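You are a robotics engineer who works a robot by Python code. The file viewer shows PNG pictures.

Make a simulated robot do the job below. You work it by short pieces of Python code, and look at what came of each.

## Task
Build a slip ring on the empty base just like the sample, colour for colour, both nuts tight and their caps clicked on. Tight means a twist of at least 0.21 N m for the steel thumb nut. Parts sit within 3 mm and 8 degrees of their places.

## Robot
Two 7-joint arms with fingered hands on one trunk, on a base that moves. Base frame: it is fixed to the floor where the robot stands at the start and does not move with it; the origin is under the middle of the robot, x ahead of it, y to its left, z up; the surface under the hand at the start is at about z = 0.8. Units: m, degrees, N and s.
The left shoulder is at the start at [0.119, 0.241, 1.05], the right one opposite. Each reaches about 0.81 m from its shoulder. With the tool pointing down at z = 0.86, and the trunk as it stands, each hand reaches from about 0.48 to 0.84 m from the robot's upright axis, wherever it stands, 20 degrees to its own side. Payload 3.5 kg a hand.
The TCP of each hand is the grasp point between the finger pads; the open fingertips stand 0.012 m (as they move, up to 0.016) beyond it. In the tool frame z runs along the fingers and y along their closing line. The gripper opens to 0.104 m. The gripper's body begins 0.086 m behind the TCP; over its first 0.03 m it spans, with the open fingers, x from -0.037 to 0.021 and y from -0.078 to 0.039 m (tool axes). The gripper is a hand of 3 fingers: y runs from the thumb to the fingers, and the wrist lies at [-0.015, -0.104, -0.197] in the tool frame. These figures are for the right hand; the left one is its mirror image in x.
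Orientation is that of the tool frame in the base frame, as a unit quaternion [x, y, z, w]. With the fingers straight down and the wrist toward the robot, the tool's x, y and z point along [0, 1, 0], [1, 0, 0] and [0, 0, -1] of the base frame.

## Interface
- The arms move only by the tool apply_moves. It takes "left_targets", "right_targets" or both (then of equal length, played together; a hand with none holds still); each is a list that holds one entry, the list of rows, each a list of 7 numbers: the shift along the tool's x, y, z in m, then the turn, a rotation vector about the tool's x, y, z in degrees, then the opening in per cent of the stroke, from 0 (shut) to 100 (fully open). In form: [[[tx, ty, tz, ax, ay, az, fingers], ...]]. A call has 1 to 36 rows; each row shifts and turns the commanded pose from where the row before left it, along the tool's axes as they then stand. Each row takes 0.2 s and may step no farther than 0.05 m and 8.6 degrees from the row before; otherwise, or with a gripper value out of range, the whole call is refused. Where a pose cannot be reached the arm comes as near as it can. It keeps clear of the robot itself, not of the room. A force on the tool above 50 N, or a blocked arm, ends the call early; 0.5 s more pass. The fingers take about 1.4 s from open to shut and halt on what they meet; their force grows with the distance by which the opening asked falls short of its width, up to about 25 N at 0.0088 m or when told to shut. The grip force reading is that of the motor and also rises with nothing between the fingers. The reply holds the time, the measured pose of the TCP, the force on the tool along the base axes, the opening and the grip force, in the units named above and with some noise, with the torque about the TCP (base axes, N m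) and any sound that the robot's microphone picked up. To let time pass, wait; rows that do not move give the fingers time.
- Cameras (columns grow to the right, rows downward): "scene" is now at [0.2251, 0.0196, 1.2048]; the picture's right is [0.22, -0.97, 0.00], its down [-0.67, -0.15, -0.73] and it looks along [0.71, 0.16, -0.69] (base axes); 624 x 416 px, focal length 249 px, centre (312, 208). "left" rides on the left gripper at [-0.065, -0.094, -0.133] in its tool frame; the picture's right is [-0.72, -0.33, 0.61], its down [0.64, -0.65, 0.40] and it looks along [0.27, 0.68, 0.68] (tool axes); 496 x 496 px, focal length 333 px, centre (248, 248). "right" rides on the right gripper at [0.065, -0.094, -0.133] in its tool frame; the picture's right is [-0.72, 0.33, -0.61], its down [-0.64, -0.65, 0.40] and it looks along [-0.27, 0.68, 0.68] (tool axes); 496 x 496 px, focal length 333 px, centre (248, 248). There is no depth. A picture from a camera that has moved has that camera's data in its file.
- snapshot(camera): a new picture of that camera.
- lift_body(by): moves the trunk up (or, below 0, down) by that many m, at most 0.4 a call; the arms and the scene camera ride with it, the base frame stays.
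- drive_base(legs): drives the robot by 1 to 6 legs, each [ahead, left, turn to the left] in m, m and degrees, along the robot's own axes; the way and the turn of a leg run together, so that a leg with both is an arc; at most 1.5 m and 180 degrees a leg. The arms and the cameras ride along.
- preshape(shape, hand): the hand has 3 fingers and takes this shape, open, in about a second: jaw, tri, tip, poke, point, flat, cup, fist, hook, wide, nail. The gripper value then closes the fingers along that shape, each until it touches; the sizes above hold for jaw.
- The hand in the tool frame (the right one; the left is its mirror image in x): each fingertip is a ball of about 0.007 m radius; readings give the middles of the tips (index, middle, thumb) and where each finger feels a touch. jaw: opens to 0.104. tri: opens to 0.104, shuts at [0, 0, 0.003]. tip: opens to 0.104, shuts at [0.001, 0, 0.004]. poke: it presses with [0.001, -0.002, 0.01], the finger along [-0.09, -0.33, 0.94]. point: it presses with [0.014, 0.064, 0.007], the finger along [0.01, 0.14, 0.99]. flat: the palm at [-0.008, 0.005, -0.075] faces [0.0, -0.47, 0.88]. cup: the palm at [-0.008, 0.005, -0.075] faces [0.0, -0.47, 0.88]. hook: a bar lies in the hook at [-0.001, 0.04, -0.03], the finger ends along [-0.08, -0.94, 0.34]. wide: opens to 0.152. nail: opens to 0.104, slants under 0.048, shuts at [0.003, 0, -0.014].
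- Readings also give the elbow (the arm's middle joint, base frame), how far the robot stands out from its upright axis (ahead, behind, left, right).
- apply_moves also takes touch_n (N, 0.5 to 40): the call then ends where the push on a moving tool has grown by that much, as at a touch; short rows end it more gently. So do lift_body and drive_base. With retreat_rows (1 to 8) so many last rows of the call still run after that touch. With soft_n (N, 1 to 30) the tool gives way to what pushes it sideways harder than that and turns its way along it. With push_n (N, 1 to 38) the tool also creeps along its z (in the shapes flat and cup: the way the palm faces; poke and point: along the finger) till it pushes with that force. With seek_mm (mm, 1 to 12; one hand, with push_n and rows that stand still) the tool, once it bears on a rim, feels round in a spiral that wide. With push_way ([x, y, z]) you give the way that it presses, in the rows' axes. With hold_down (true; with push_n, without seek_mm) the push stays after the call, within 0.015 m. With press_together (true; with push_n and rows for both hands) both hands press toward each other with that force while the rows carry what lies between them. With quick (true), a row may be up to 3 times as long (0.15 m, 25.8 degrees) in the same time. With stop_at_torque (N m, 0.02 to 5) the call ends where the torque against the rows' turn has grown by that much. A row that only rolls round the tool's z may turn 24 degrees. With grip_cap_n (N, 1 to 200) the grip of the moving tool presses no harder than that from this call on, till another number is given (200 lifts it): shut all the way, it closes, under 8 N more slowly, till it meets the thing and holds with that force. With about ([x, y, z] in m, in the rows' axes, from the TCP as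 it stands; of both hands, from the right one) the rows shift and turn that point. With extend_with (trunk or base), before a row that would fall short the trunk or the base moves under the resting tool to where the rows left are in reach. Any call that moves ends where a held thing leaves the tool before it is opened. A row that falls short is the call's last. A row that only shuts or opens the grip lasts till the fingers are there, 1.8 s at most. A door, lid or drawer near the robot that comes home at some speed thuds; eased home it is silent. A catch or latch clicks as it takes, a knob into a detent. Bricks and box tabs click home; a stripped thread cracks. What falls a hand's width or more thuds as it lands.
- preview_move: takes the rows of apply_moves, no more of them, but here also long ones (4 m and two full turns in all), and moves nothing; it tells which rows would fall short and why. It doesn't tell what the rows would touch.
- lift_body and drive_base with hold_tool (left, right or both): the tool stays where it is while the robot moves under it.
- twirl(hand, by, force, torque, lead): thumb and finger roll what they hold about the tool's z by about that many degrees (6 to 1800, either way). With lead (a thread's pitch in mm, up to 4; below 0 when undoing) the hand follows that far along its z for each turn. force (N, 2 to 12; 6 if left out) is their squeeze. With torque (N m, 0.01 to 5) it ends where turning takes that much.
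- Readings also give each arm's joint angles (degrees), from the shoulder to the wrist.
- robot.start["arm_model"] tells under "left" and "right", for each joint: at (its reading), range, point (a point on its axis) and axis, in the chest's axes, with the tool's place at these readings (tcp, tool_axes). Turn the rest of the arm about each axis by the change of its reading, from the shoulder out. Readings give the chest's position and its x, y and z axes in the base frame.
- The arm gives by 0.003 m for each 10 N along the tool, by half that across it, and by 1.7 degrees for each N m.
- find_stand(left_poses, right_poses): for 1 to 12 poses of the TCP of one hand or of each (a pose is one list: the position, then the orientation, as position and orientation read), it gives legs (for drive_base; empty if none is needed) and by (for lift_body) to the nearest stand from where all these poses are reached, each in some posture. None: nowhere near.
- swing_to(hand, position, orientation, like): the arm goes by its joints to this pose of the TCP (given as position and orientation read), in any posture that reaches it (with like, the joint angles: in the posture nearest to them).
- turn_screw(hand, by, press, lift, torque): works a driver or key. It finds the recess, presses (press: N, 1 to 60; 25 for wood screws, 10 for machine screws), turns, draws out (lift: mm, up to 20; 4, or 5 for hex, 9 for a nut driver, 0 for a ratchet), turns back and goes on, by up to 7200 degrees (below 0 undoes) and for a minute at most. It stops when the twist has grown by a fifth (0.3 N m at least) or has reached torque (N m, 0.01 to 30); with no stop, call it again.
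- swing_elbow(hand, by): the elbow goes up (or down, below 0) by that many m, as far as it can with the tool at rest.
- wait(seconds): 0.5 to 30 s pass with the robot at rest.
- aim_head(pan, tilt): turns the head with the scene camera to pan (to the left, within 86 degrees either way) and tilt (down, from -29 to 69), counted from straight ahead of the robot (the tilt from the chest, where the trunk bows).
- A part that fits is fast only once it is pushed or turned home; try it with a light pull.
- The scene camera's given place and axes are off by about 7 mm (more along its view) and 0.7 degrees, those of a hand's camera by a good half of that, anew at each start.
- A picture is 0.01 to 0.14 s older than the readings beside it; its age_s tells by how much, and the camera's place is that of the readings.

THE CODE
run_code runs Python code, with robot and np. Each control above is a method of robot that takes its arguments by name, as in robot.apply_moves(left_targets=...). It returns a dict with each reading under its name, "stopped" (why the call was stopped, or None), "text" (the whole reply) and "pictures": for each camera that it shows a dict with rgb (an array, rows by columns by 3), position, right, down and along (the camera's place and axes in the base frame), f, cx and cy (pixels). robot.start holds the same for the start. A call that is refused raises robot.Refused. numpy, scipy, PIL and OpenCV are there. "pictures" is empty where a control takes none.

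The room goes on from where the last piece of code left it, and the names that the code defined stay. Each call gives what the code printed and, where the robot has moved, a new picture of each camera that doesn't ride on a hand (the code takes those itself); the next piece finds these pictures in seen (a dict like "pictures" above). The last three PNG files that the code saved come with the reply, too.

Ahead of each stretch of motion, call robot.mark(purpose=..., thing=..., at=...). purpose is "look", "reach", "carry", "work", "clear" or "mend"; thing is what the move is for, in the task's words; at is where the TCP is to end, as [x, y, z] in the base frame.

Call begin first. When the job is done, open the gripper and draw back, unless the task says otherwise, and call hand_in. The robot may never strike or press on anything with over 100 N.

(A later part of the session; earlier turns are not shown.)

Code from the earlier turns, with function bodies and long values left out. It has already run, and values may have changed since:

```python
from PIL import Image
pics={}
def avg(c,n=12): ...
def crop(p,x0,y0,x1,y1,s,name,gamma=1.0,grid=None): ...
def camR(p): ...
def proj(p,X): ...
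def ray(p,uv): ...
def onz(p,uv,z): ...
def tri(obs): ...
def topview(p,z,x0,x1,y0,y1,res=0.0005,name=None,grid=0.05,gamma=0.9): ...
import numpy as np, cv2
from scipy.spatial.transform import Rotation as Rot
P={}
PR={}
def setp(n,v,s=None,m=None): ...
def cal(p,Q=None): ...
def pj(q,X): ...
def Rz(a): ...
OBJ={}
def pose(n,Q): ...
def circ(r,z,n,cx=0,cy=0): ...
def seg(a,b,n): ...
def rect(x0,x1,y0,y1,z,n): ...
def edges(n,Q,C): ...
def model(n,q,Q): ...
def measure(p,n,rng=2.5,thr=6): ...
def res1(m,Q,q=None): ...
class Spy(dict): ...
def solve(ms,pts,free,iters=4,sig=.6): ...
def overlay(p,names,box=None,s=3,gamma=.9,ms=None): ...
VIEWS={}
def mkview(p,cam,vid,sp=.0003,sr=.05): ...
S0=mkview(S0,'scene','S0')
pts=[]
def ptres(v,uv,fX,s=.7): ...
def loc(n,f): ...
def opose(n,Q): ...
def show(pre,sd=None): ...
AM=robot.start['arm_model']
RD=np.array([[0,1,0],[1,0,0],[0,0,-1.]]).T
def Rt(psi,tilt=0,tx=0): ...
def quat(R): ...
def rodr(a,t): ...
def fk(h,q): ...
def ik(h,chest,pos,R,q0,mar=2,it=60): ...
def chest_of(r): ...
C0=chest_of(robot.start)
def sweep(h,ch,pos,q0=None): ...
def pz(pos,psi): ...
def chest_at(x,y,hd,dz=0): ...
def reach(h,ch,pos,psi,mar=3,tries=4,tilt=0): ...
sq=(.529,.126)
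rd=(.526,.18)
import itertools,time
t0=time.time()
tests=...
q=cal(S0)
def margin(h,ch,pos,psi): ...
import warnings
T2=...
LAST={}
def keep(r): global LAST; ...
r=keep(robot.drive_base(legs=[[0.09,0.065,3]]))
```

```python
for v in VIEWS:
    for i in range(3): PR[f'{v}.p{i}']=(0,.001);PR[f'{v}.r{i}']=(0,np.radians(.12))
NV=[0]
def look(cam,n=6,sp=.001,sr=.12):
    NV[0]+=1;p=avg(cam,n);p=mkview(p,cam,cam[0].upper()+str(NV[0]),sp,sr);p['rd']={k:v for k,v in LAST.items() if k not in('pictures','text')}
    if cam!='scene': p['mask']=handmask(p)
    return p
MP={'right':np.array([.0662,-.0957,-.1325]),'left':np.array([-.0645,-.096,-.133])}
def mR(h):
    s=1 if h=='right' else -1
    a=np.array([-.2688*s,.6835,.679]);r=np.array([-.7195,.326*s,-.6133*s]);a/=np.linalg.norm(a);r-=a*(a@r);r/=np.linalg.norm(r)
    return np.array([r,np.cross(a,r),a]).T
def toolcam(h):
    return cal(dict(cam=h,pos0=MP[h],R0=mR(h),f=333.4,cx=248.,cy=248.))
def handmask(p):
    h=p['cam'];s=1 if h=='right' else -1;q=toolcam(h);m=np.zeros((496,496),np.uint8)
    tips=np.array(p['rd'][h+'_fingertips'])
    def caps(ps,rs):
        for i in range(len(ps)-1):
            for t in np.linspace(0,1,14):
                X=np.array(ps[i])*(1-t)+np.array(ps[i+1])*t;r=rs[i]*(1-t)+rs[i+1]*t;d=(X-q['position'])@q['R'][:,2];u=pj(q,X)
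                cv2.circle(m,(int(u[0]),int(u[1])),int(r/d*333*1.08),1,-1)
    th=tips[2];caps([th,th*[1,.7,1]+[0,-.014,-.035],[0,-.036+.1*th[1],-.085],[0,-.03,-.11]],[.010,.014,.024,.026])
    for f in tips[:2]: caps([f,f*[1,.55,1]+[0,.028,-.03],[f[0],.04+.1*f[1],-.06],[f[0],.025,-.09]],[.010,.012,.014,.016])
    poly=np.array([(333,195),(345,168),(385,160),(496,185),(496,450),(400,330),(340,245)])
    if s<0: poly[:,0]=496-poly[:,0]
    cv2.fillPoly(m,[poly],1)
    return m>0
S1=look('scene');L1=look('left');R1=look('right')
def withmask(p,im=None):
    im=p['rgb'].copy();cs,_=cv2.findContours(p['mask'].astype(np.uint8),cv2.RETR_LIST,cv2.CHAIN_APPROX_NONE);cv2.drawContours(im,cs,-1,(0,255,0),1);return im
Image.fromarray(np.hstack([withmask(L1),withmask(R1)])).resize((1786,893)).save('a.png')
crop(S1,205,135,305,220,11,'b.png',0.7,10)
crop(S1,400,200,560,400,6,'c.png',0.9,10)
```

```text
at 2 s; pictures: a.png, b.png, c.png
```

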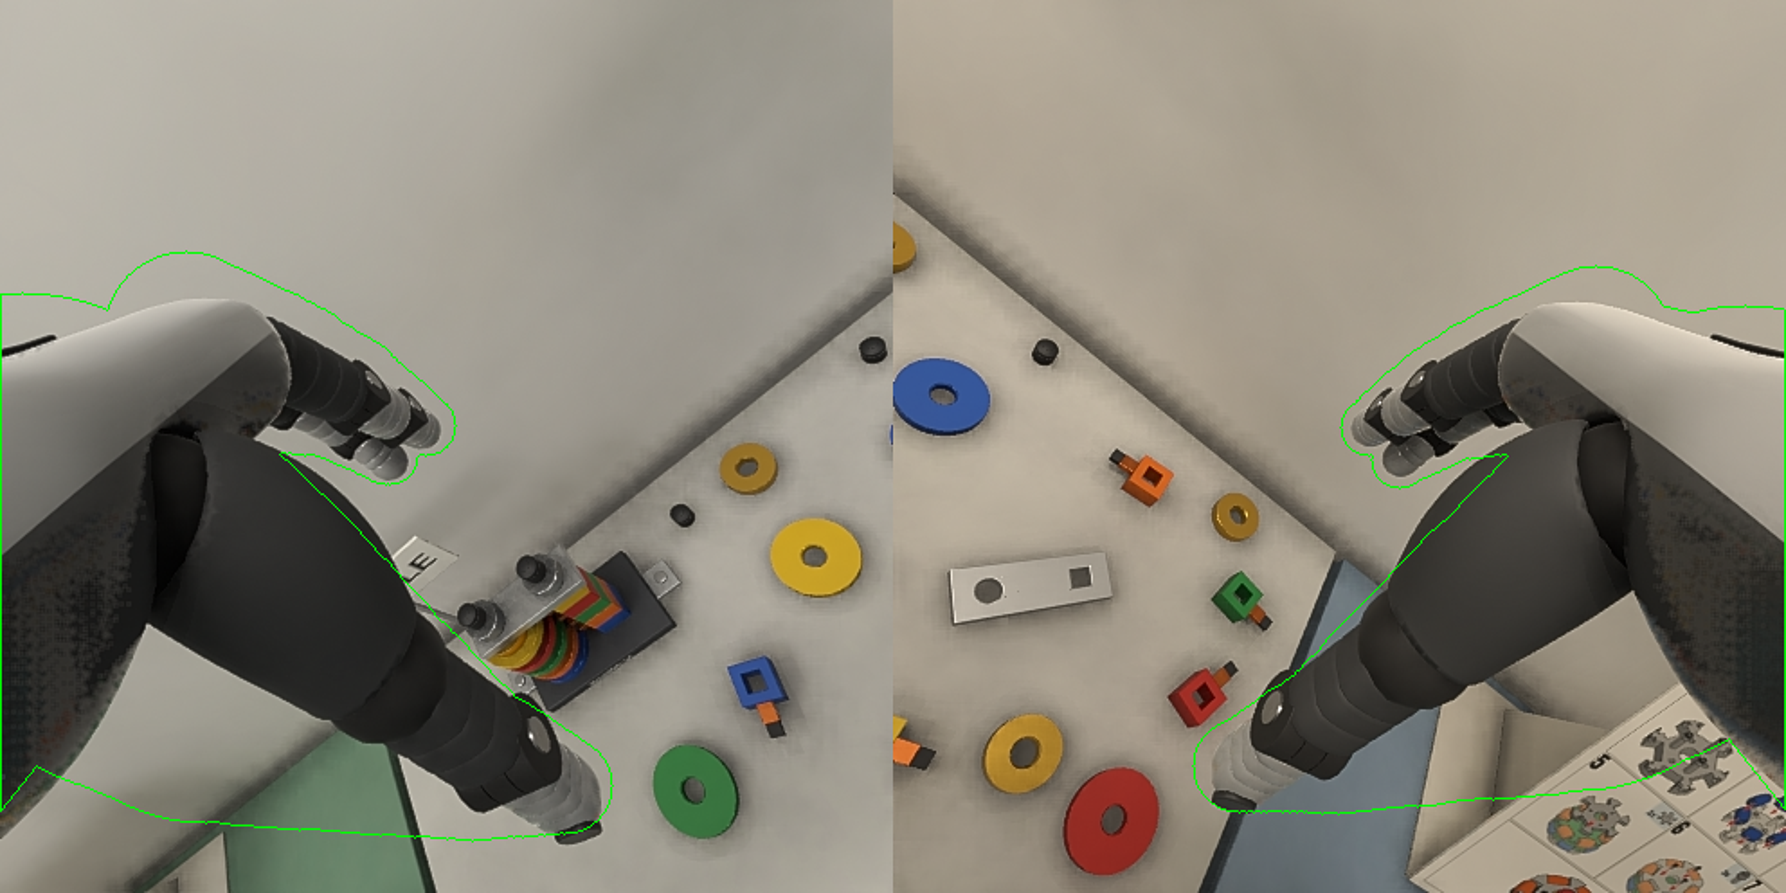

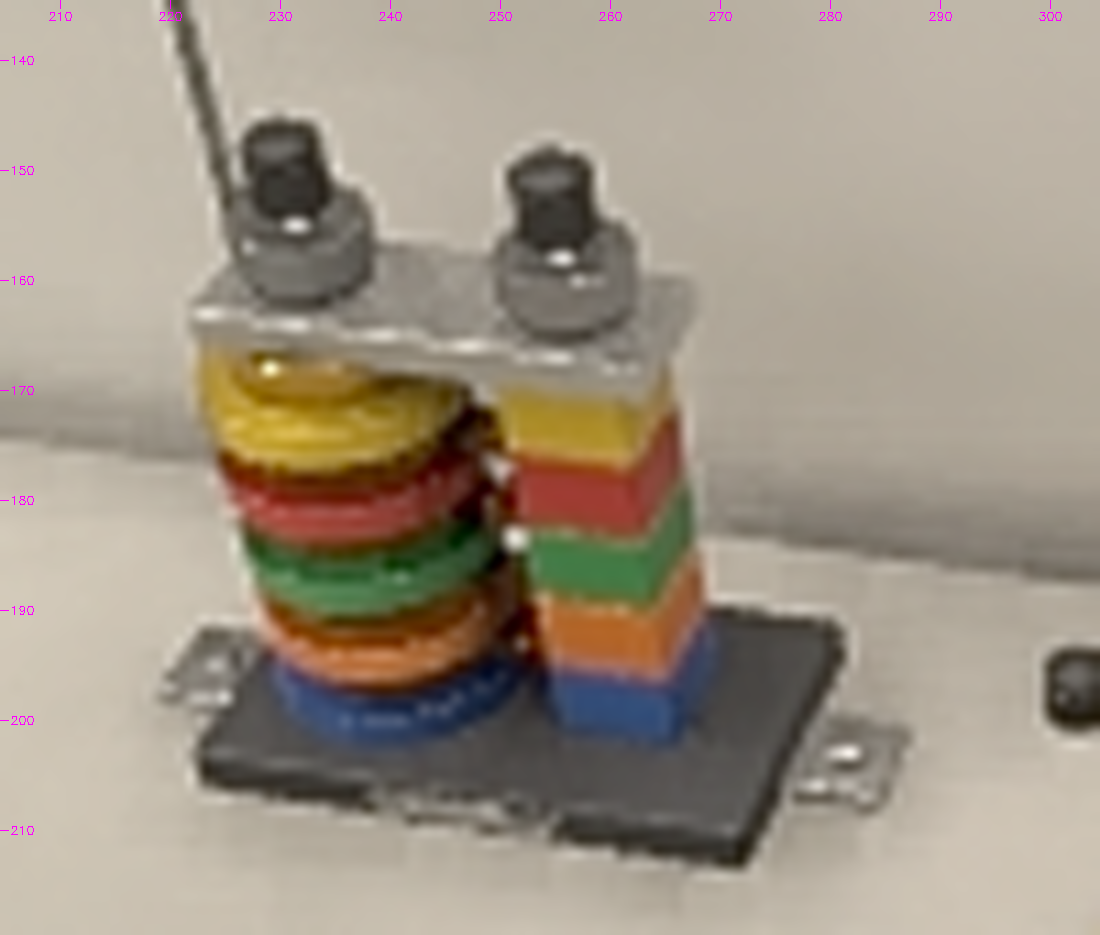

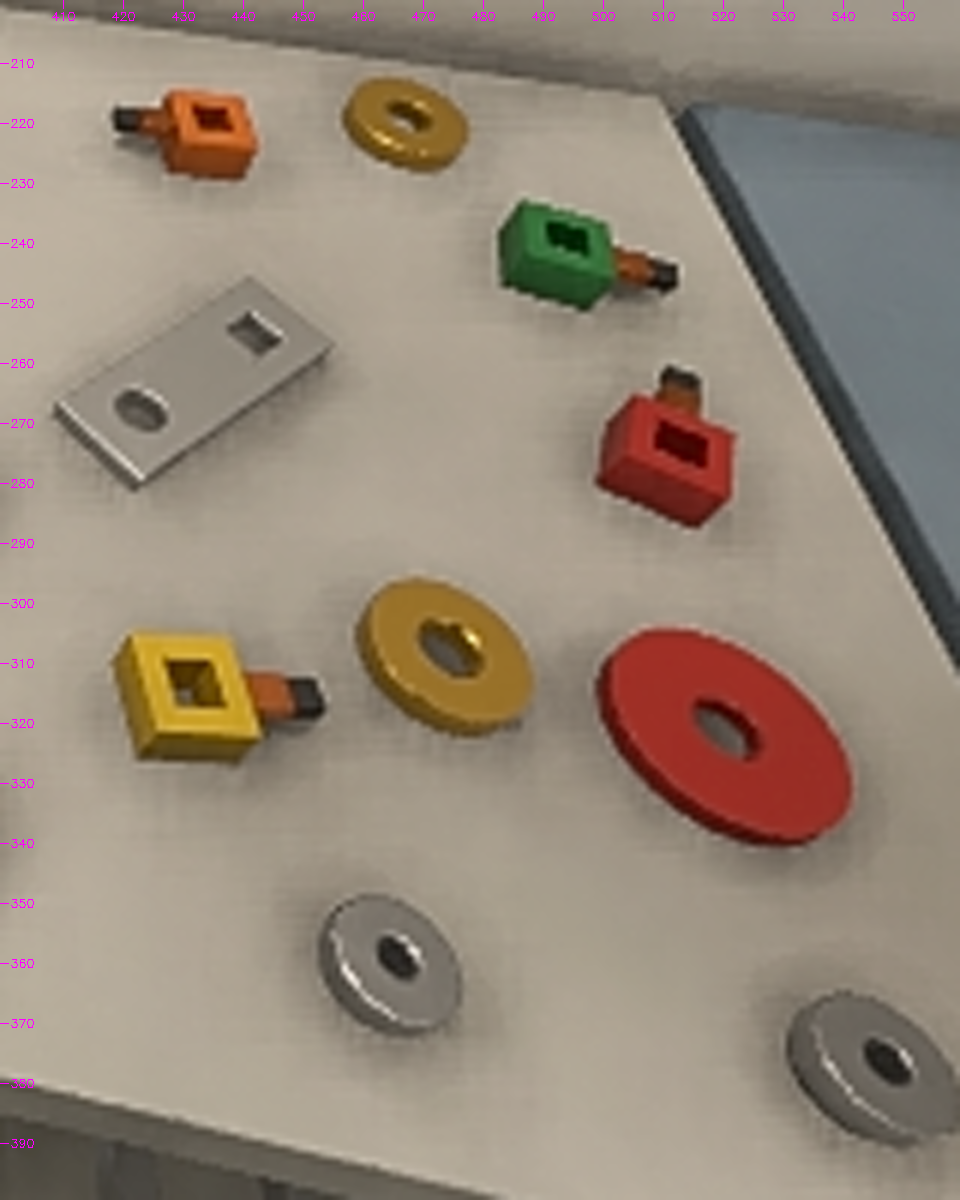

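```python
ONTABLE=[n for n in OBJ if n not in('B','tops')]
def visible(p,names):
    q=cal(p);H,W=p['rgb'].shape[:2];out=[]
    for n in names:
        X,T,Wt=model(n,q,P);X=X[Wt>0]
        if ((X-q['position'])@q['R'][:,2]).min()<.05: continue
        u=pj(q,X);ok=(u[:,0]>3)&(u[:,0]<W-4)&(u[:,1]>3)&(u[:,1]<H-4)
        if p.get('mask') is not None: ok&=~p['mask'][np.clip(u[:,1].astype(int),0,H-1),np.clip(u[:,0].astype(int),0,W-1)]
        if ok.mean()>(.25 if n in('B','tops') else .45): out.append(n)
    return out
def register(p,names=None,rngs=(6,4,2.5,1.5),skip=()):
    if names is None: names=ONTABLE+['B']+(['tops'] if p['cam']!='scene' else [])
    p['objs']=[n for n in visible(p,names) if n not in skip]
    for rg in rngs:
        ms=[measure(p,n,rg) for n in p['objs']]
        sd=solve(ms,[],lambda k:k.startswith(p['id']+'.'),3)
    p['ms']=ms
    show([p['id']],sd);print({m['n']:(len(m['i']),round(float(np.median(np.abs(res1(m,P)))),2)) for m in ms if len(m['i'])})
FIXED=set()
def bundle(views=None,n=2,rg=1.5):
    views=[v for v in VIEWS.values() if v['objs']] if views is None else views
    for it in range(n):
        ms=[]
        for v in views: v['ms']=[measure(v,o,rg) for o in v['objs']];ms+=v['ms']
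        sd=solve(ms,EXTRA,lambda k:k not in FIXED,2)
    return sd
EXTRA=[pts[i] for i in range(len(pts)-8,len(pts)-4)]
for p in(S1,L1,R1): register(p)
t0=time.time();sd=bundle(n=3);print(time.time()-t0)
def report(sd):
    for g in(['zt'],['scene'],['left'],['right'],['disc','brass','nut','cap'],['holder','bridge'],['base','post'],['B']): show(g,sd)
report(sd);show(ONTABLE)
def tipsov(p,box,s):
    im=overlay(p,[],box,s,.7);q=toolcam(p['cam'])
    for X in np.array(p['rd'][p['cam']+'_fingertips']):
        u=pj(q,X);d=(X-q['position'])@q['R'][:,2];cv2.circle(im,(int((u[0]-box[0]+.5)*s),int((u[1]-box[1]+.5)*s)),int(.007/d*333*s),(255,0,255),1)
    return im
Image.fromarray(np.vstack([np.hstack([tipsov(L1,(180,190,280,290),5),tipsov(L1,(260,390,360,490),5)]),np.hstack([tipsov(R1,(230,190,330,290),5),tipsov(R1,(150,380,250,480),5)])])).save('a.png')
Image.fromarray(overlay(S1,S1['objs'],(190,180,570,400),4)).save('b.png')
```

```text
S1.p0=-0.18±0.26  S1.r0=0.01±0.03  S1.p1=0.44±0.35  S1.r1=-0.01±0.04  S1.p2=0.15±0.22  S1.r2=-0.00±0.02
{'dB': (82, 0.12), 'dY': (82, 0.13), 'dG': (82, 0.12), 'dO': (82, 0.12), 'dR': (82, 0.12), 'b1': (59, 0.14), 'b2': (59, 0.12), 'b3': (59, 0.12), 'b4': (60, 0.13), 'b5': (60, 0.12), 'n1': (65, 0.14), 'n2': (65, 0.25), 'c1': (30, 0.13), 'c2': (29, 0.12), 'hB': (51, 0.12), 'hO': (47, 0.13), 'hG': (48, 0.13), 'hR': (48, 0.13), 'hY': (59, 0.11), 'br': (65, 0.37), 'B': (48, 0.13)}
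L2.p0=0.17±0.63  L2.r0=-0.08±0.07  L2.p1=-0.52±0.65  L2.r1=-0.06±0.08  L2.p2=-0.27±0.39  L2.r2=0.05±0.03
{'dY': (82, 0.14), 'dG': (81, 0.25), 'b5': (59, 0.13), 'c1': (29, 0.12), 'c2': (29, 0.12), 'hB': (52, 0.14)}
R3.p0=0.49±0.49  R3.r0=-0.11±0.06  R3.p1=0.41±0.52  R3.r1=0.10±0.07  R3.p2=-0.31±0.32  R3.r2=-0.16±0.03
{'dB': (73, 0.22), 'dR': (81, 0.13), 'b3': (59, 0.14), 'b4': (60, 0.12), 'c2': (29, 0.11), 'hO': (48, 0.11), 'hG': (48, 0.12), 'hR': (48, 0.11), 'br': (59, 0.78)}
12.837239980697632
zt=800.73±3.78
scene.p0=7.07±2.75  scene.r0=0.52±0.12  scene.p1=1.78±2.79  scene.r1=0.12±0.20  scene.p2=1.32±2.72  scene.r2=-0.08±0.19
left.p0=-0.89±2.75  left.r0=0.14±0.19  left.p1=-1.55±2.70  left.r1=-0.16±0.18  left.p2=3.46±2.61  left.r2=0.04±0.20
right.p0=-1.43±2.77  right.r0=0.59±0.19  right.p1=0.85±2.74  right.r1=0.36±0.19  right.p2=-4.42±2.65  right.r2=0.08±0.19
disc.R=27.01±0.19  disc.r=7.61±0.10  disc.h=6.82±0.20  brass.R=19.88±0.15  brass.r=7.95±0.11  brass.h=9.43±0.25  nut.R=12.93±0.12  nut.r=4.70±0.13  nut.h=13.66±0.38  cap.R=7.72±0.11  cap.h=12.27±0.37
holder.a=12.98±0.10  holder.b=6.30±0.08  holder.h=17.65±0.21  bridge.a=44.92±0.35  bridge.b=14.51±0.19  bridge.h=8.71±0.48  bridge.r=8.14±0.21  bridge.s=7.67±0.25
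base.a=35.90±0.31  base.b=62.01±0.46  base.h=10.16±0.72  post.d=54.53±0.46  post.H=135.65±1.28  post.rt=2.93±0.11  post.o=0.08±0.39
B.x=527.81±2.82  B.y=152.56±2.76  B.a=3.53±0.27
dB.x=699.67  dB.y=68.86  dY.x=674.49  dY.y=179.31  dG.x=587.11  dG.y=334.37  dO.x=466.66  dO.y=299.35  dR.x=560.64  dR.y=-182.94  b1.x=487.48  b1.y=22.75  b2.x=583.94  b2.y=26.85  b3.x=562.78  b3.y=-115.87  b4.x=778.90  b4.y=-140.55  b5.x=755.57  b5.y=173.42  n1.x=476.97  n1.y=-88.19  n2.x=483.53  n2.y=-189.14  c1.x=753.49  c1.y=234.40  c2.x=777.23  c2.y=53.18  hB.x=623.25  hB.y=259.28  hO.x=748.10  hO.y=-66.86  hG.x=721.14  hG.y=-176.42  hR.x=643.29  hR.y=-189.16  hY.x=529.14  hY.y=-45.65  hB.a=-192.62  hO.a=97.56  hG.a=-98.29  hR.a=-18.65  hY.a=-77.25  br.x=640.59  br.y=-57.38  br.a=137.87
at 2 s; pictures: a.png, b.png
```

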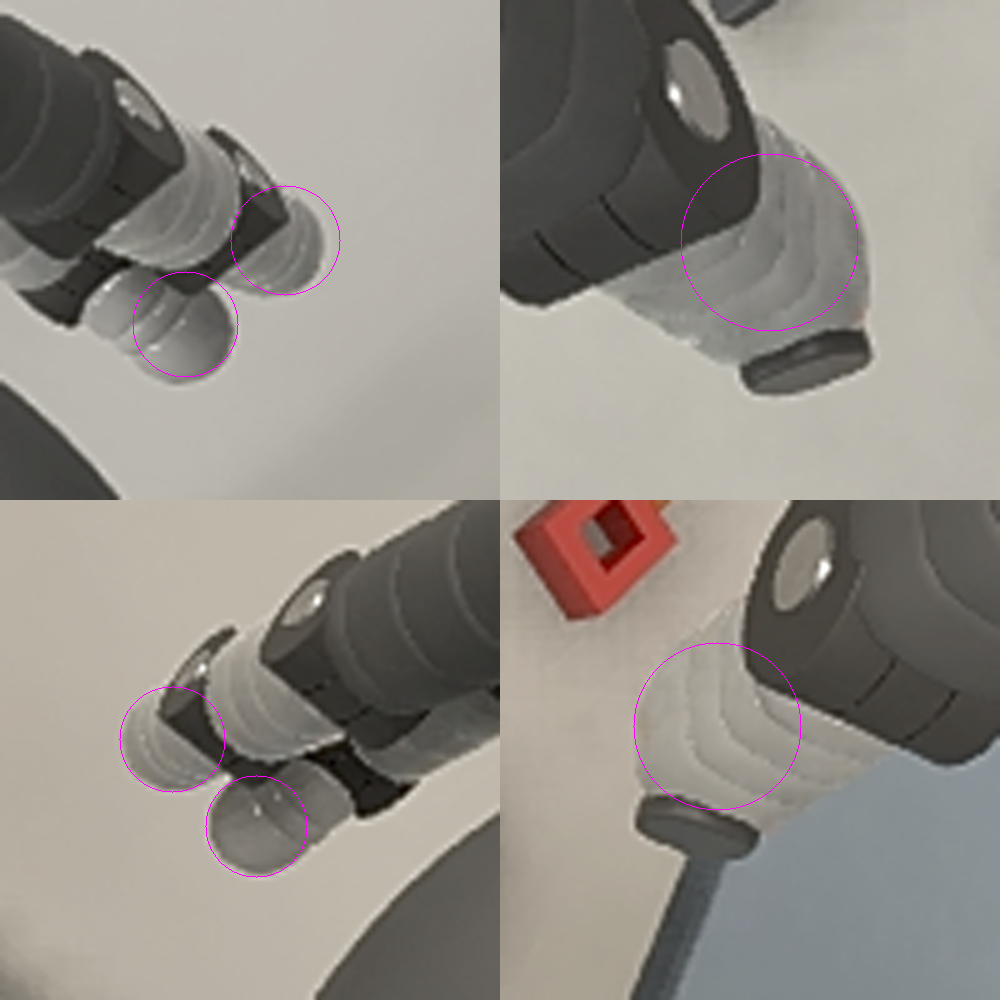

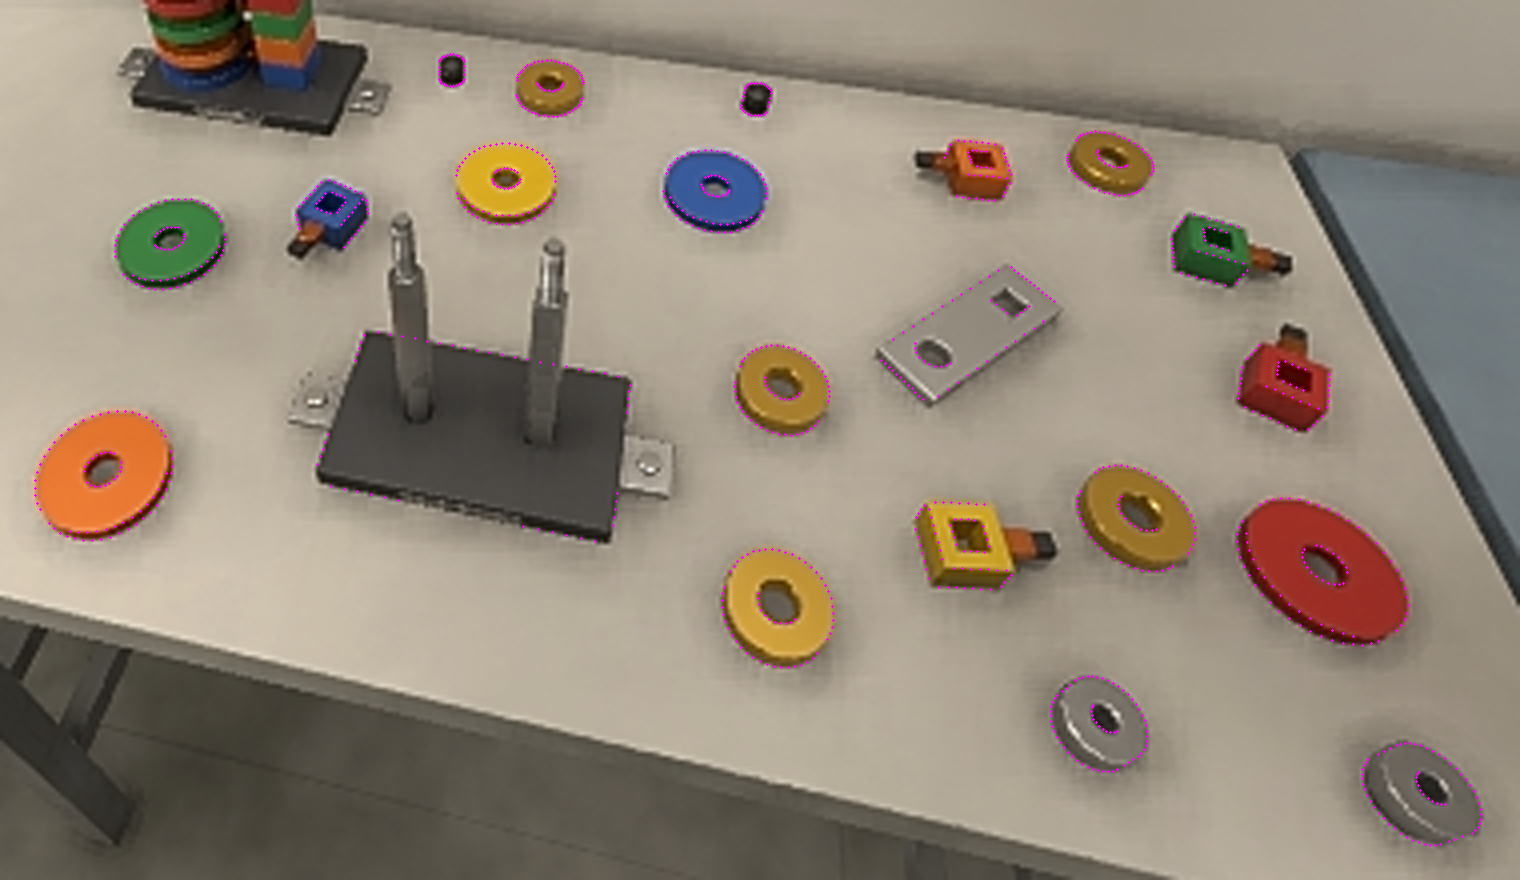

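```python
def split(R,near=0):
    M=R@RD.T;z=M[:,2];ax=np.cross([0,0,1],z);n=np.linalg.norm(ax);tv=ax/n*np.arctan2(n,z[2]) if n>1e-9 else np.zeros(3)
    Y=Rot.from_rotvec(-tv).as_matrix()@M;ps=np.degrees(np.arctan2(Y[1,0],Y[0,0]));ps+=360*np.round((near-ps)/360)
    return ps,np.degrees(tv[0]),np.degrees(tv[1])
def Rof(s): return Rot.from_rotvec(np.radians([s[4],s[5],0])).as_matrix()@Rt(s[3])
def readst(h,r=None,near=0):
    r=LAST if r is None else r
    return np.r_[r[h+'_position'],split(Rot.from_quat(r[h+'_orientation']).as_matrix(),near)]
def camst(p,near=0):
    h=p['cam'];q=cal(p);t=toolcam(h);R=q['R']@t['R'].T;return np.r_[q['position']-R@t['position'],split(R,near)]
ST={'right':np.r_[camst(R1),100.],'left':np.r_[camst(L1),100.]}   # x y z yaw tiltx tilty opening%
print(ST,readst('right'),readst('left'))
def W(x,y,z,psi,op,tx=0,ty=0): return np.array([x,y,z,psi,tx,ty,op],float)
def plan(s0,wps,v=.04,w=8.,blend=.04,ease=True,vend=None):
    pts=[np.array(s0,float)]+[np.array(a,float) for a in wps];d=[pts[0]]
    def L(a,b): return max(np.linalg.norm((b-a)[:3])/v,np.linalg.norm((b-a)[3:6])/w,abs(b[6]-a[6])/14)
    for i in range(1,len(pts)):
        a,b=pts[i-1],pts[i]
        if i<len(pts)-1:
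            c=pts[i+1];f1=min(.5,blend/max(np.linalg.norm((b-a)[:3]),1e-6));f2=min(.5,blend/max(np.linalg.norm((c-b)[:3]),1e-6))
            p0=b+(a-b)*f1;p2=b+(c-b)*f2
            d+=[(1-t)**2*p0+2*t*(1-t)*b+t*t*p2 for t in np.linspace(0,1,12)]
        else:d.append(b)
    d=np.array(d);s=np.r_[0,np.cumsum([L(d[i],d[i+1])+1e-9 for i in range(len(d)-1)])];T=s[-1]
    if ease and T>1:
        n=int(np.ceil(T+1.6));sp=np.ones(n);sp[0]=.5;sp[-1]=.25
        if n>3: sp[-2]=.65
    else: n=max(1,int(np.ceil(T)));sp=np.ones(n)
    tt=np.cumsum(sp)/sp.sum()*T
    return np.array([np.interp(tt,s,d[:,k]) for k in range(7)]).T
def torows(s0,path):
    rows=[];p=s0
    for s in path:
        R=Rof(p);rows.append([float(x) for x in np.r_[R.T@(s[:3]-p[:3]),np.degrees(Rot.from_matrix(R.T@Rof(s)).as_rotvec()),np.clip(s[6],0,100)]]);p=s
    return rows
def postxy(which):
    t,R=pose('B',P);return (t+R@[0,P['post.o']+(1 if which=='rd' else -1)*P['post.d']/2,0])[:2]
WALL=(np.array([.845,-.24]),np.array([.793,.58]))
def clearance(h,path):
    s=1 if h=='right' else -1;out={}
    for st in path:
        o=st[6]*.00052
        sph=[('cam',(.068,-.098,-.137),.028),('body',(-.008,-.045,-.11),.033),('body',(-.008,.01,-.105),.03),('wrist',(-.015,-.104,-.197),.045),('wrist',(-.012,-.07,-.15),.04),
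             ('thumb',(0,-o-.008,.005),.009),('thumb',(0,-.7*o-.022,-.03),.012),('thumb',(0,-.04,-.07),.02),
             ('fing',(.006,o+.007,.005),.008),('fing',(-.011,o+.007,.005),.008),('fing',(.008,.55*o+.03,-.035),.011),('fing',(-.015,.55*o+.03,-.035),.011)]
        R=Rof(st)
        for nm,c,r in sph:
            X=st[:3]+R@(np.array(c)*[s,1,1])
            for ob,xy,rr,top in [('rd',postxy('rd'),.007,.938),('sq',postxy('sq'),.008,.938),('sample',(.72,.325),.025,.945),('sample',(.717,.38),.03,.945),('sign',(.765,.405),.05,1.04)]:
                dd=np.hypot(max(np.linalg.norm(X[:2]-xy)-rr,0),max(X[2]-top,0))-r
                if dd<out.get(ob,(.03,))[0]: out[ob]=(round(dd,3),nm)
            dd=np.interp(X[1],[-.24,.58],[.835,.783])-X[0]-r
            if dd<out.get('wall',(.03,))[0]: out['wall']=(round(dd,3),nm)
    return out
def args(paths):
    n=max(len(p) for p in paths.values());kw={}
    for h,p in paths.items():
        p=np.vstack([p]+[p[-1:]]*(n-len(p)));kw[h+'_targets']=[torows(ST[h],p)]
    return kw
def check(**paths):
    for h,p in paths.items(): print(h,len(p),'rows; near:',clearance(h,p))
    t=robot.preview_move(**args(paths))['text'];ok=t.startswith('every row is in reach')
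    if not ok: print(t)
    return ok
def brief(r,hs):
    for h in hs:
        print(h,'t',r['time_s'],'read',np.round(readst(h,r,ST[h][3]),4),'est',np.round(ST[h],4),'F',r[h+'_contact_force'],'open',r[h+'_opening'],'grip',r[h+'_gripper_force'],'q',r[h+'_joint angles'])
    std={'stopped','text','time_s','pictures','trunk travel left (down, up)','robot x, y, heading','stands out','chest position','chest axes','head pan, tilt'}|{h+'_'+k for h in('left','right') for k in('position','orientation','contact_force','ft_torque','opening','gripper_force','shape','fingertips','joint angles','elbow')}
    ex={k:v for k,v in r.items() if k not in std}
    if r['stopped'] or ex: print('STOPPED' if r['stopped'] else '',r['stopped'] or '',ex)
def run(opts=None,**paths):
    r=keep(robot.apply_moves(**args(paths),**(opts or {})))
    for h,p in paths.items():
        rd=readst(h,r,p[-1][3])
        if r['stopped'] or np.linalg.norm(rd[:3]-p[-1][:3])>.005 or (opts and 'push_n' in opts): ST[h]=np.r_[rd,p[-1][6]]
        else: ST[h]=p[-1].copy()
    brief(r,paths);return r
def xy(n): return np.array([P[n+'.x'],P[n+'.y']])
def over(n,z,psi,op,off=(0,0),h='right'):
    s=1 if h=='right' else -1
    c=xy(n)-(Rt(psi)@[off[0]*s,off[1],0])[:2];return W(c[0],c[1],z,psi,op)
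tgt=over('dB',.865,35,67,(-.002,0))
pa=plan(ST['right'],[W(.675,.02,.96,28,75),tgt])
if check(right=pa):
    robot.mark(purpose="reach",thing="blue disc",at=list(tgt[:3]))
    r=run(right=pa);print(r['right_fingertips'],r['chest position'],list(r['pictures']))
    V=look('right');register(V);print(camst(V))
    Image.fromarray(overlay(V,V['objs'],None,2)).save('a.png')
```

```text
{'right': array([  0.5959,  -0.1083,   1.0841,   2.8164,   0.0193,  -0.0898, 100.    ]), 'left': array([  0.6108,   0.2623,   1.1411,   2.6984,   0.0181,  -0.0259, 100.    ])} [ 0.5959 -0.1074  1.0841  2.9168  0.      0.    ] [0.611  0.2619 1.1406 2.9168 0.     0.    ]
right 10 rows; near: {}
right t 4.0 read [ 0.6984  0.0707  0.8654 35.0755 -0.0489  0.1546] est [ 0.6985  0.0705  0.865  35.      0.      0.     67.    ] F [-0.8, 1.0, -0.4] open 0.0683 grip 0.1 q [96.9, 23.9, -75.5, 94.1, 60.6, -71.3, 37.5]
  {"right joints allow a turn about the tool's z of": [120.0, -90.0]}
[[0.0062, 0.0417, 0.0044], [-0.0117, 0.0416, 0.0039], [0.001, -0.0419, 0.0027]] [0.1873, 0.0714, 1.057] []
R4.p0=-1.51±0.29  R4.r0=0.02±0.08  R4.p1=0.35±0.34  R4.r1=-0.01±0.08  R4.p2=-1.22±0.32  R4.r2=0.04±0.05
{'dB': (69, 0.25), 'dY': (81, 0.25), 'b5': (60, 0.13), 'c1': (30, 0.25)}
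[ 0.6984  0.0714  0.8657 35.1733 -0.0296  0.149 ]
at 4 s; pictures: scene, a.png
```

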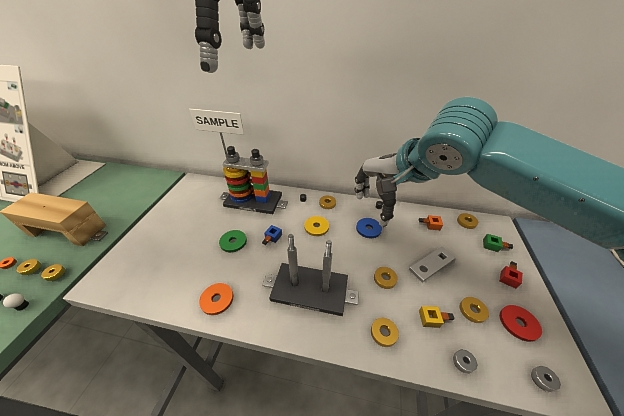

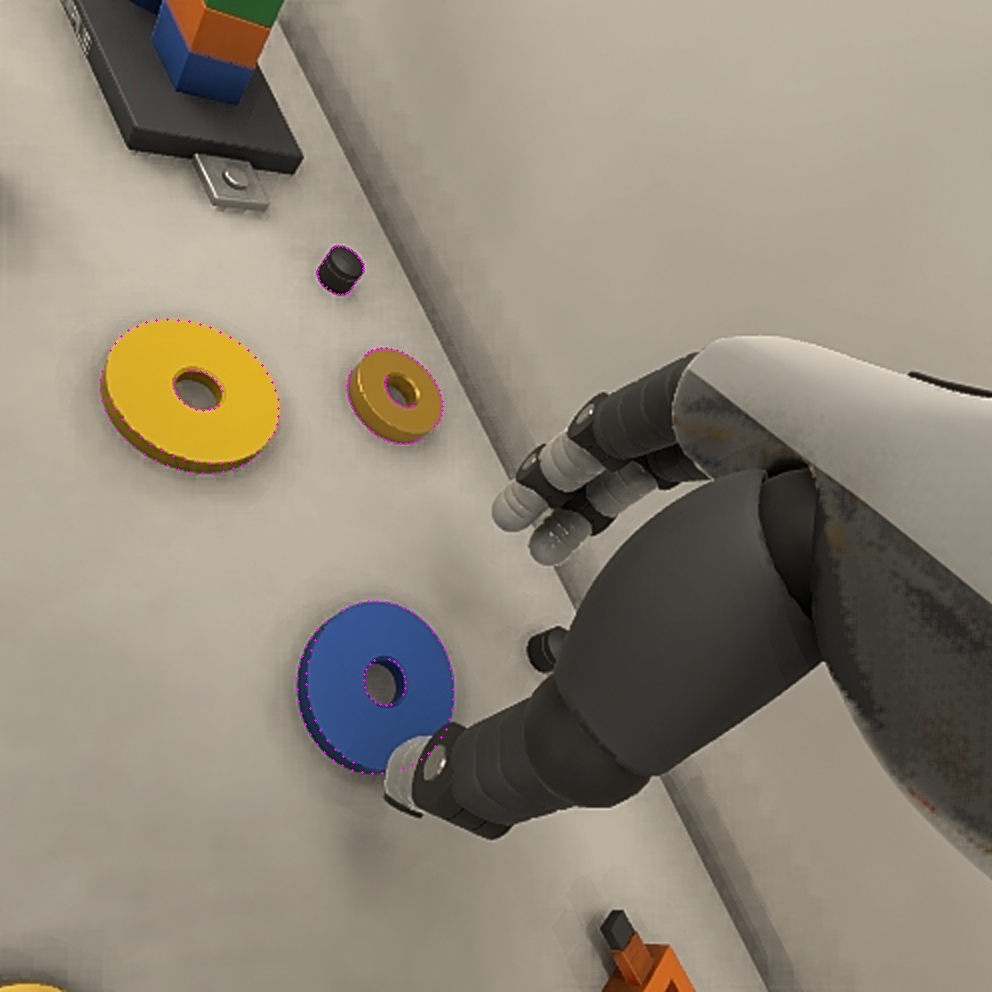

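```python
sd=bundle();report(sd)
def sync(V):
    h=V['cam'];ST[h][:6]=camst(V,ST[h][3]);return ST[h]
print(sync(V))
t1=over('dB',.820,35,67,(-.002,0));t2=t1.copy();t2[2]=.806
pa=plan(ST['right'],[t1],v=.02)
robot.mark(purpose="reach",thing="blue disc",at=[t1[0],t1[1],.812])
r=run(right=pa)
r=run(dict(touch_n=2.0),right=plan(ST['right'],[t2],v=.002,ease=False))
print(r['text'])
V=look('right');register(V);print(camst(V))
Image.fromarray(overlay(V,V['objs'],None,2)).save('a.png')
```

```text
zt=802.20±3.05
scene.p0=6.01±2.05  scene.r0=0.53±0.11  scene.p1=0.82±2.44  scene.r1=0.15±0.19  scene.p2=2.21±2.31  scene.r2=-0.06±0.18
left.p0=-1.89±2.34  left.r0=0.14±0.19  left.p1=-1.46±2.25  left.r1=-0.10±0.17  left.p2=4.22±2.31  left.r2=0.06±0.19
right.p0=-2.99±2.29  right.r0=0.62±0.18  right.p1=-0.09±2.24  right.r1=0.42±0.15  right.p2=-4.79±2.38  right.r2=0.11±0.18
disc.R=26.91±0.13  disc.r=7.63±0.07  disc.h=6.91±0.17  brass.R=19.82±0.10  brass.r=7.94±0.09  brass.h=9.44±0.21  nut.R=12.88±0.10  nut.r=4.70±0.13  nut.h=13.65±0.37  cap.R=7.71±0.08  cap.h=12.37±0.28
holder.a=12.94±0.07  holder.b=6.28±0.08  holder.h=17.60±0.19  bridge.a=44.76±0.25  bridge.b=14.60±0.16  bridge.h=8.71±0.47  bridge.r=8.07±0.20  bridge.s=7.58±0.24
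base.a=35.81±0.24  base.b=61.83±0.32  base.h=10.03±0.72  post.d=54.35±0.35  post.H=135.34±1.09  post.rt=2.92±0.11  post.o=0.07±0.38
B.x=528.16±2.03  B.y=153.39±1.98  B.a=3.49±0.27
[ 0.6995  0.071   0.8665 35.1572 -0.0359  0.1528 67.    ]
right t 5.2 read [ 0.6964  0.072   0.8164 35.0755 -0.0489  0.1546] est [ 0.6982  0.0715  0.82   35.      0.      0.     67.    ] F [0.1, 0.1, 0.2] open 0.0683 grip 0.1 q [91.7, 24.2, -77.6, 94.1, 55.4, -67.3, 38.5]
  {"right joints allow a turn about the tool's z of": [120.0, -90.0]}
right t 6.8 read [ 0.6958  0.0729  0.8126 35.0755 -0.0489  0.1546] est [ 0.6958  0.0729  0.8126 35.0755 -0.0489  0.1546 67.    ] F [0.2, 0.3, 1.3] open 0.0683 grip 0.1 q [91.1, 24.1, -77.7, 94.0, 54.6, -66.9, 38.6]
STOPPED stopped in row 6 (right hand): the force on the tool changed by as much as was asked; the commanded pose now lies on the row's line, as far along as the tool got {'right_touch': [None, [-0.0091, 0.0425, 0.0122], None], "right joints allow a turn about the tool's z of": [120.0, -90.0], 'stopped in row 6 (right hand)': "the force on the tool changed by as much as was asked; the commanded pose now lies on the row's line, as far along as the tool got"}
time_s: 6.8
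left_position: [0.6123, 0.2624, 1.1411]
left_orientation: [0.689, 0.725, 0.0, 0.0]
left_contact_force: [0.5, 0.2, -0.1]
left_ft_torque: [0.02, -0.02, -0.01]
left_opening: 0.1037
left_gripper_force: 0.1
left_shape: jaw
left_fingertips: [[-0.0067, 0.0573, 0.0029], [0.0114, 0.0593, 0.0037], [0.0006, -0.0597, 0.0027]]
left_joint angles: [124.6, 33.0, -55.7, 97.6, 76.5, -115.1, 56.9]
left_elbow: [0.435, 0.4694, 1.1482]
right_position: [0.6958, 0.0729, 0.8126]
right_orientation: [0.461, 0.887, -0.001, -0.001]
right_contact_force: [0.2, 0.3, 1.3]
right_ft_torque: [0.01, -0.05, -0.01]
right_opening: 0.0683
right_gripper_force: 0.1
right_shape: jaw
right_fingertips: [[0.0062, 0.0417, 0.0044], [-0.0117, 0.0416, 0.0039], [0.001, -0.0419, 0.0027]]
right_touch: [-, [-0.0091, 0.0425, 0.0122], -]
right_joint angles: [91.1, 24.1, -77.7, 94.0, 54.6, -66.9, 38.6]
right_elbow: [0.4994, -0.2534, 0.9831]
right joints allow a turn about the tool's z of: [120.0, -90.0]
trunk travel left (down, up): [-0.151, 0.603]
robot x, y, heading: [0.0866, 0.0676, 2.9]
stands out: [0.679, 0.24, 0.461, 0.404]
chest position: [0.1871, 0.0713, 1.057]
chest axes: [[0.9598, 0.0465, -0.2768], [-0.0484, 0.9988, 0.0], [0.2765, 0.0134, 0.9609]]
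head pan, tilt: [12.9, 43.4]
stopped in row 6 (right hand): the force on the tool changed by as much as was asked; the commanded pose now lies on the row's line, as far along as the tool got
R5.p0=0.98±0.21  R5.r0=-0.01±0.07  R5.p1=-0.39±0.26  R5.r1=-0.07±0.07  R5.p2=0.37±0.26  R5.r2=-0.01±0.05
{'dB': (58, 0.24), 'dY': (81, 0.24), 'b5': (60, 0.12), 'c1': (30, 0.25)}
[ 0.6977  0.0723  0.813  35.1418  0.0269 -0.0058]
at 7 s; pictures: scene, a.png
```

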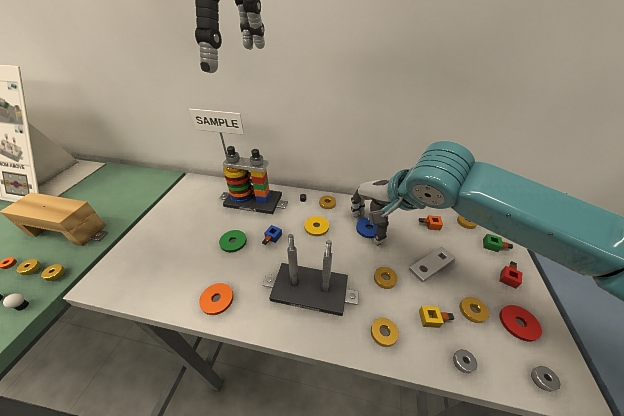

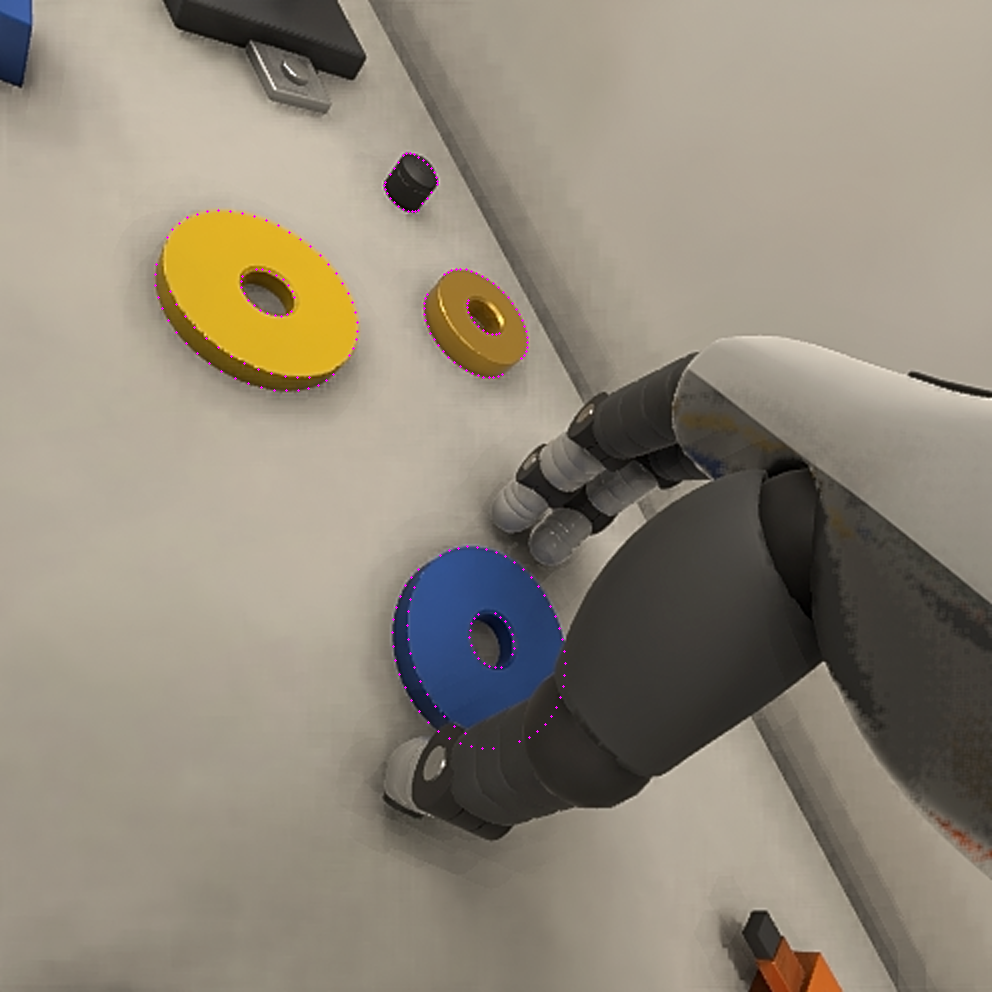

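```python
def camstQ(p,Q):
    h=p['cam'];q=cal(p,Q);t=cal(dict(cam=h,pos0=MP[h],R0=mR(h)),Q);R=q['R']@t['R'].T;return q['position']-R@t['position'],R
EXTRA.append(lambda Q,V=V:np.array([(camstQ(V,Q)[0][2]-Q['zt']-.0122)/.0003]))
sd=bundle(n=1);report(sd);print(sync(V))
s=ST['right'].copy();s[6]=0;s[2]+=.0002
r=run(dict(grip_cap_n=10),right=np.array([s]))
print(r['right_fingertips'])
V=look('right');register(V,skip=('dB',));print(camst(V))
Image.fromarray(overlay(V,['dB'],(150,200,350,420),5)).save('a.png')
```

```text
zt=800.54±0.80
scene.p0=6.54±1.91  scene.r0=0.52±0.11  scene.p1=2.01±1.66  scene.r1=0.14±0.19  scene.p2=2.58±1.62  scene.r2=-0.07±0.18
left.p0=-1.00±1.89  left.r0=0.12±0.19  left.p1=-1.17±2.05  left.r1=-0.08±0.17  left.p2=4.80±1.58  left.r2=0.04±0.19
right.p0=-3.08±1.73  right.r0=0.63±0.17  right.p1=1.05±1.85  right.r1=0.40±0.14  right.p2=-3.85±1.34  right.r2=0.10±0.17
disc.R=26.91±0.10  disc.r=7.71±0.06  disc.h=7.11±0.13  brass.R=19.84±0.09  brass.r=7.94±0.08  brass.h=9.49±0.16  nut.R=12.89±0.10  nut.r=4.72±0.13  nut.h=13.71±0.37  cap.R=7.72±0.07  cap.h=12.59±0.22
holder.a=12.95±0.07  holder.b=6.28±0.07  holder.h=17.63±0.18  bridge.a=44.82±0.22  bridge.b=14.63±0.16  bridge.h=8.77±0.47  bridge.r=8.08±0.20  bridge.s=7.61±0.24
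base.a=35.83±0.22  base.b=61.89±0.28  base.h=10.06±0.72  post.d=54.40±0.32  post.H=135.59±1.03  post.rt=2.92±0.10  post.o=0.09±0.37
B.x=528.00±1.81  B.y=152.94±1.86  B.a=3.51±0.27
[ 0.6971  0.0725  0.8127 35.1465  0.0334  0.0264 67.    ]
right t 8.4 read [ 0.6956  0.0709  0.8119 35.0755 -0.0489  0.1546] est [ 0.6971  0.0725  0.8129 35.1465  0.0334  0.0264  0.    ] F [-0.3, -0.4, -0.7] open 0.0472 grip 9.9 q [91.1, 24.3, -77.7, 94.3, 54.7, -67.0, 38.7]
  {'right_touch': [[0.0041, 0.0238, 0.0041], [-0.0089, 0.0266, 0.0039], [-0.0005, -0.0274, 0.0036]], "right joints allow a turn about the tool's z of": [120.0, -90.0]}
[[0.0066, 0.0283, 0.0041], [-0.011, 0.0312, 0.0027], [-0.0004, -0.0324, 0.0028]]
R6.p0=-0.47±0.24  R6.r0=-0.03±0.09  R6.p1=-0.13±0.30  R6.r1=-0.06±0.08  R6.p2=-0.19±0.37  R6.r2=0.06±0.06
{'dY': (81, 0.13), 'b5': (60, 0.12), 'c1': (30, 0.13)}
[ 0.6963  0.0712  0.8128 35.1058 -0.0486  0.1832]
at 8 s; pictures: scene, a.png
```

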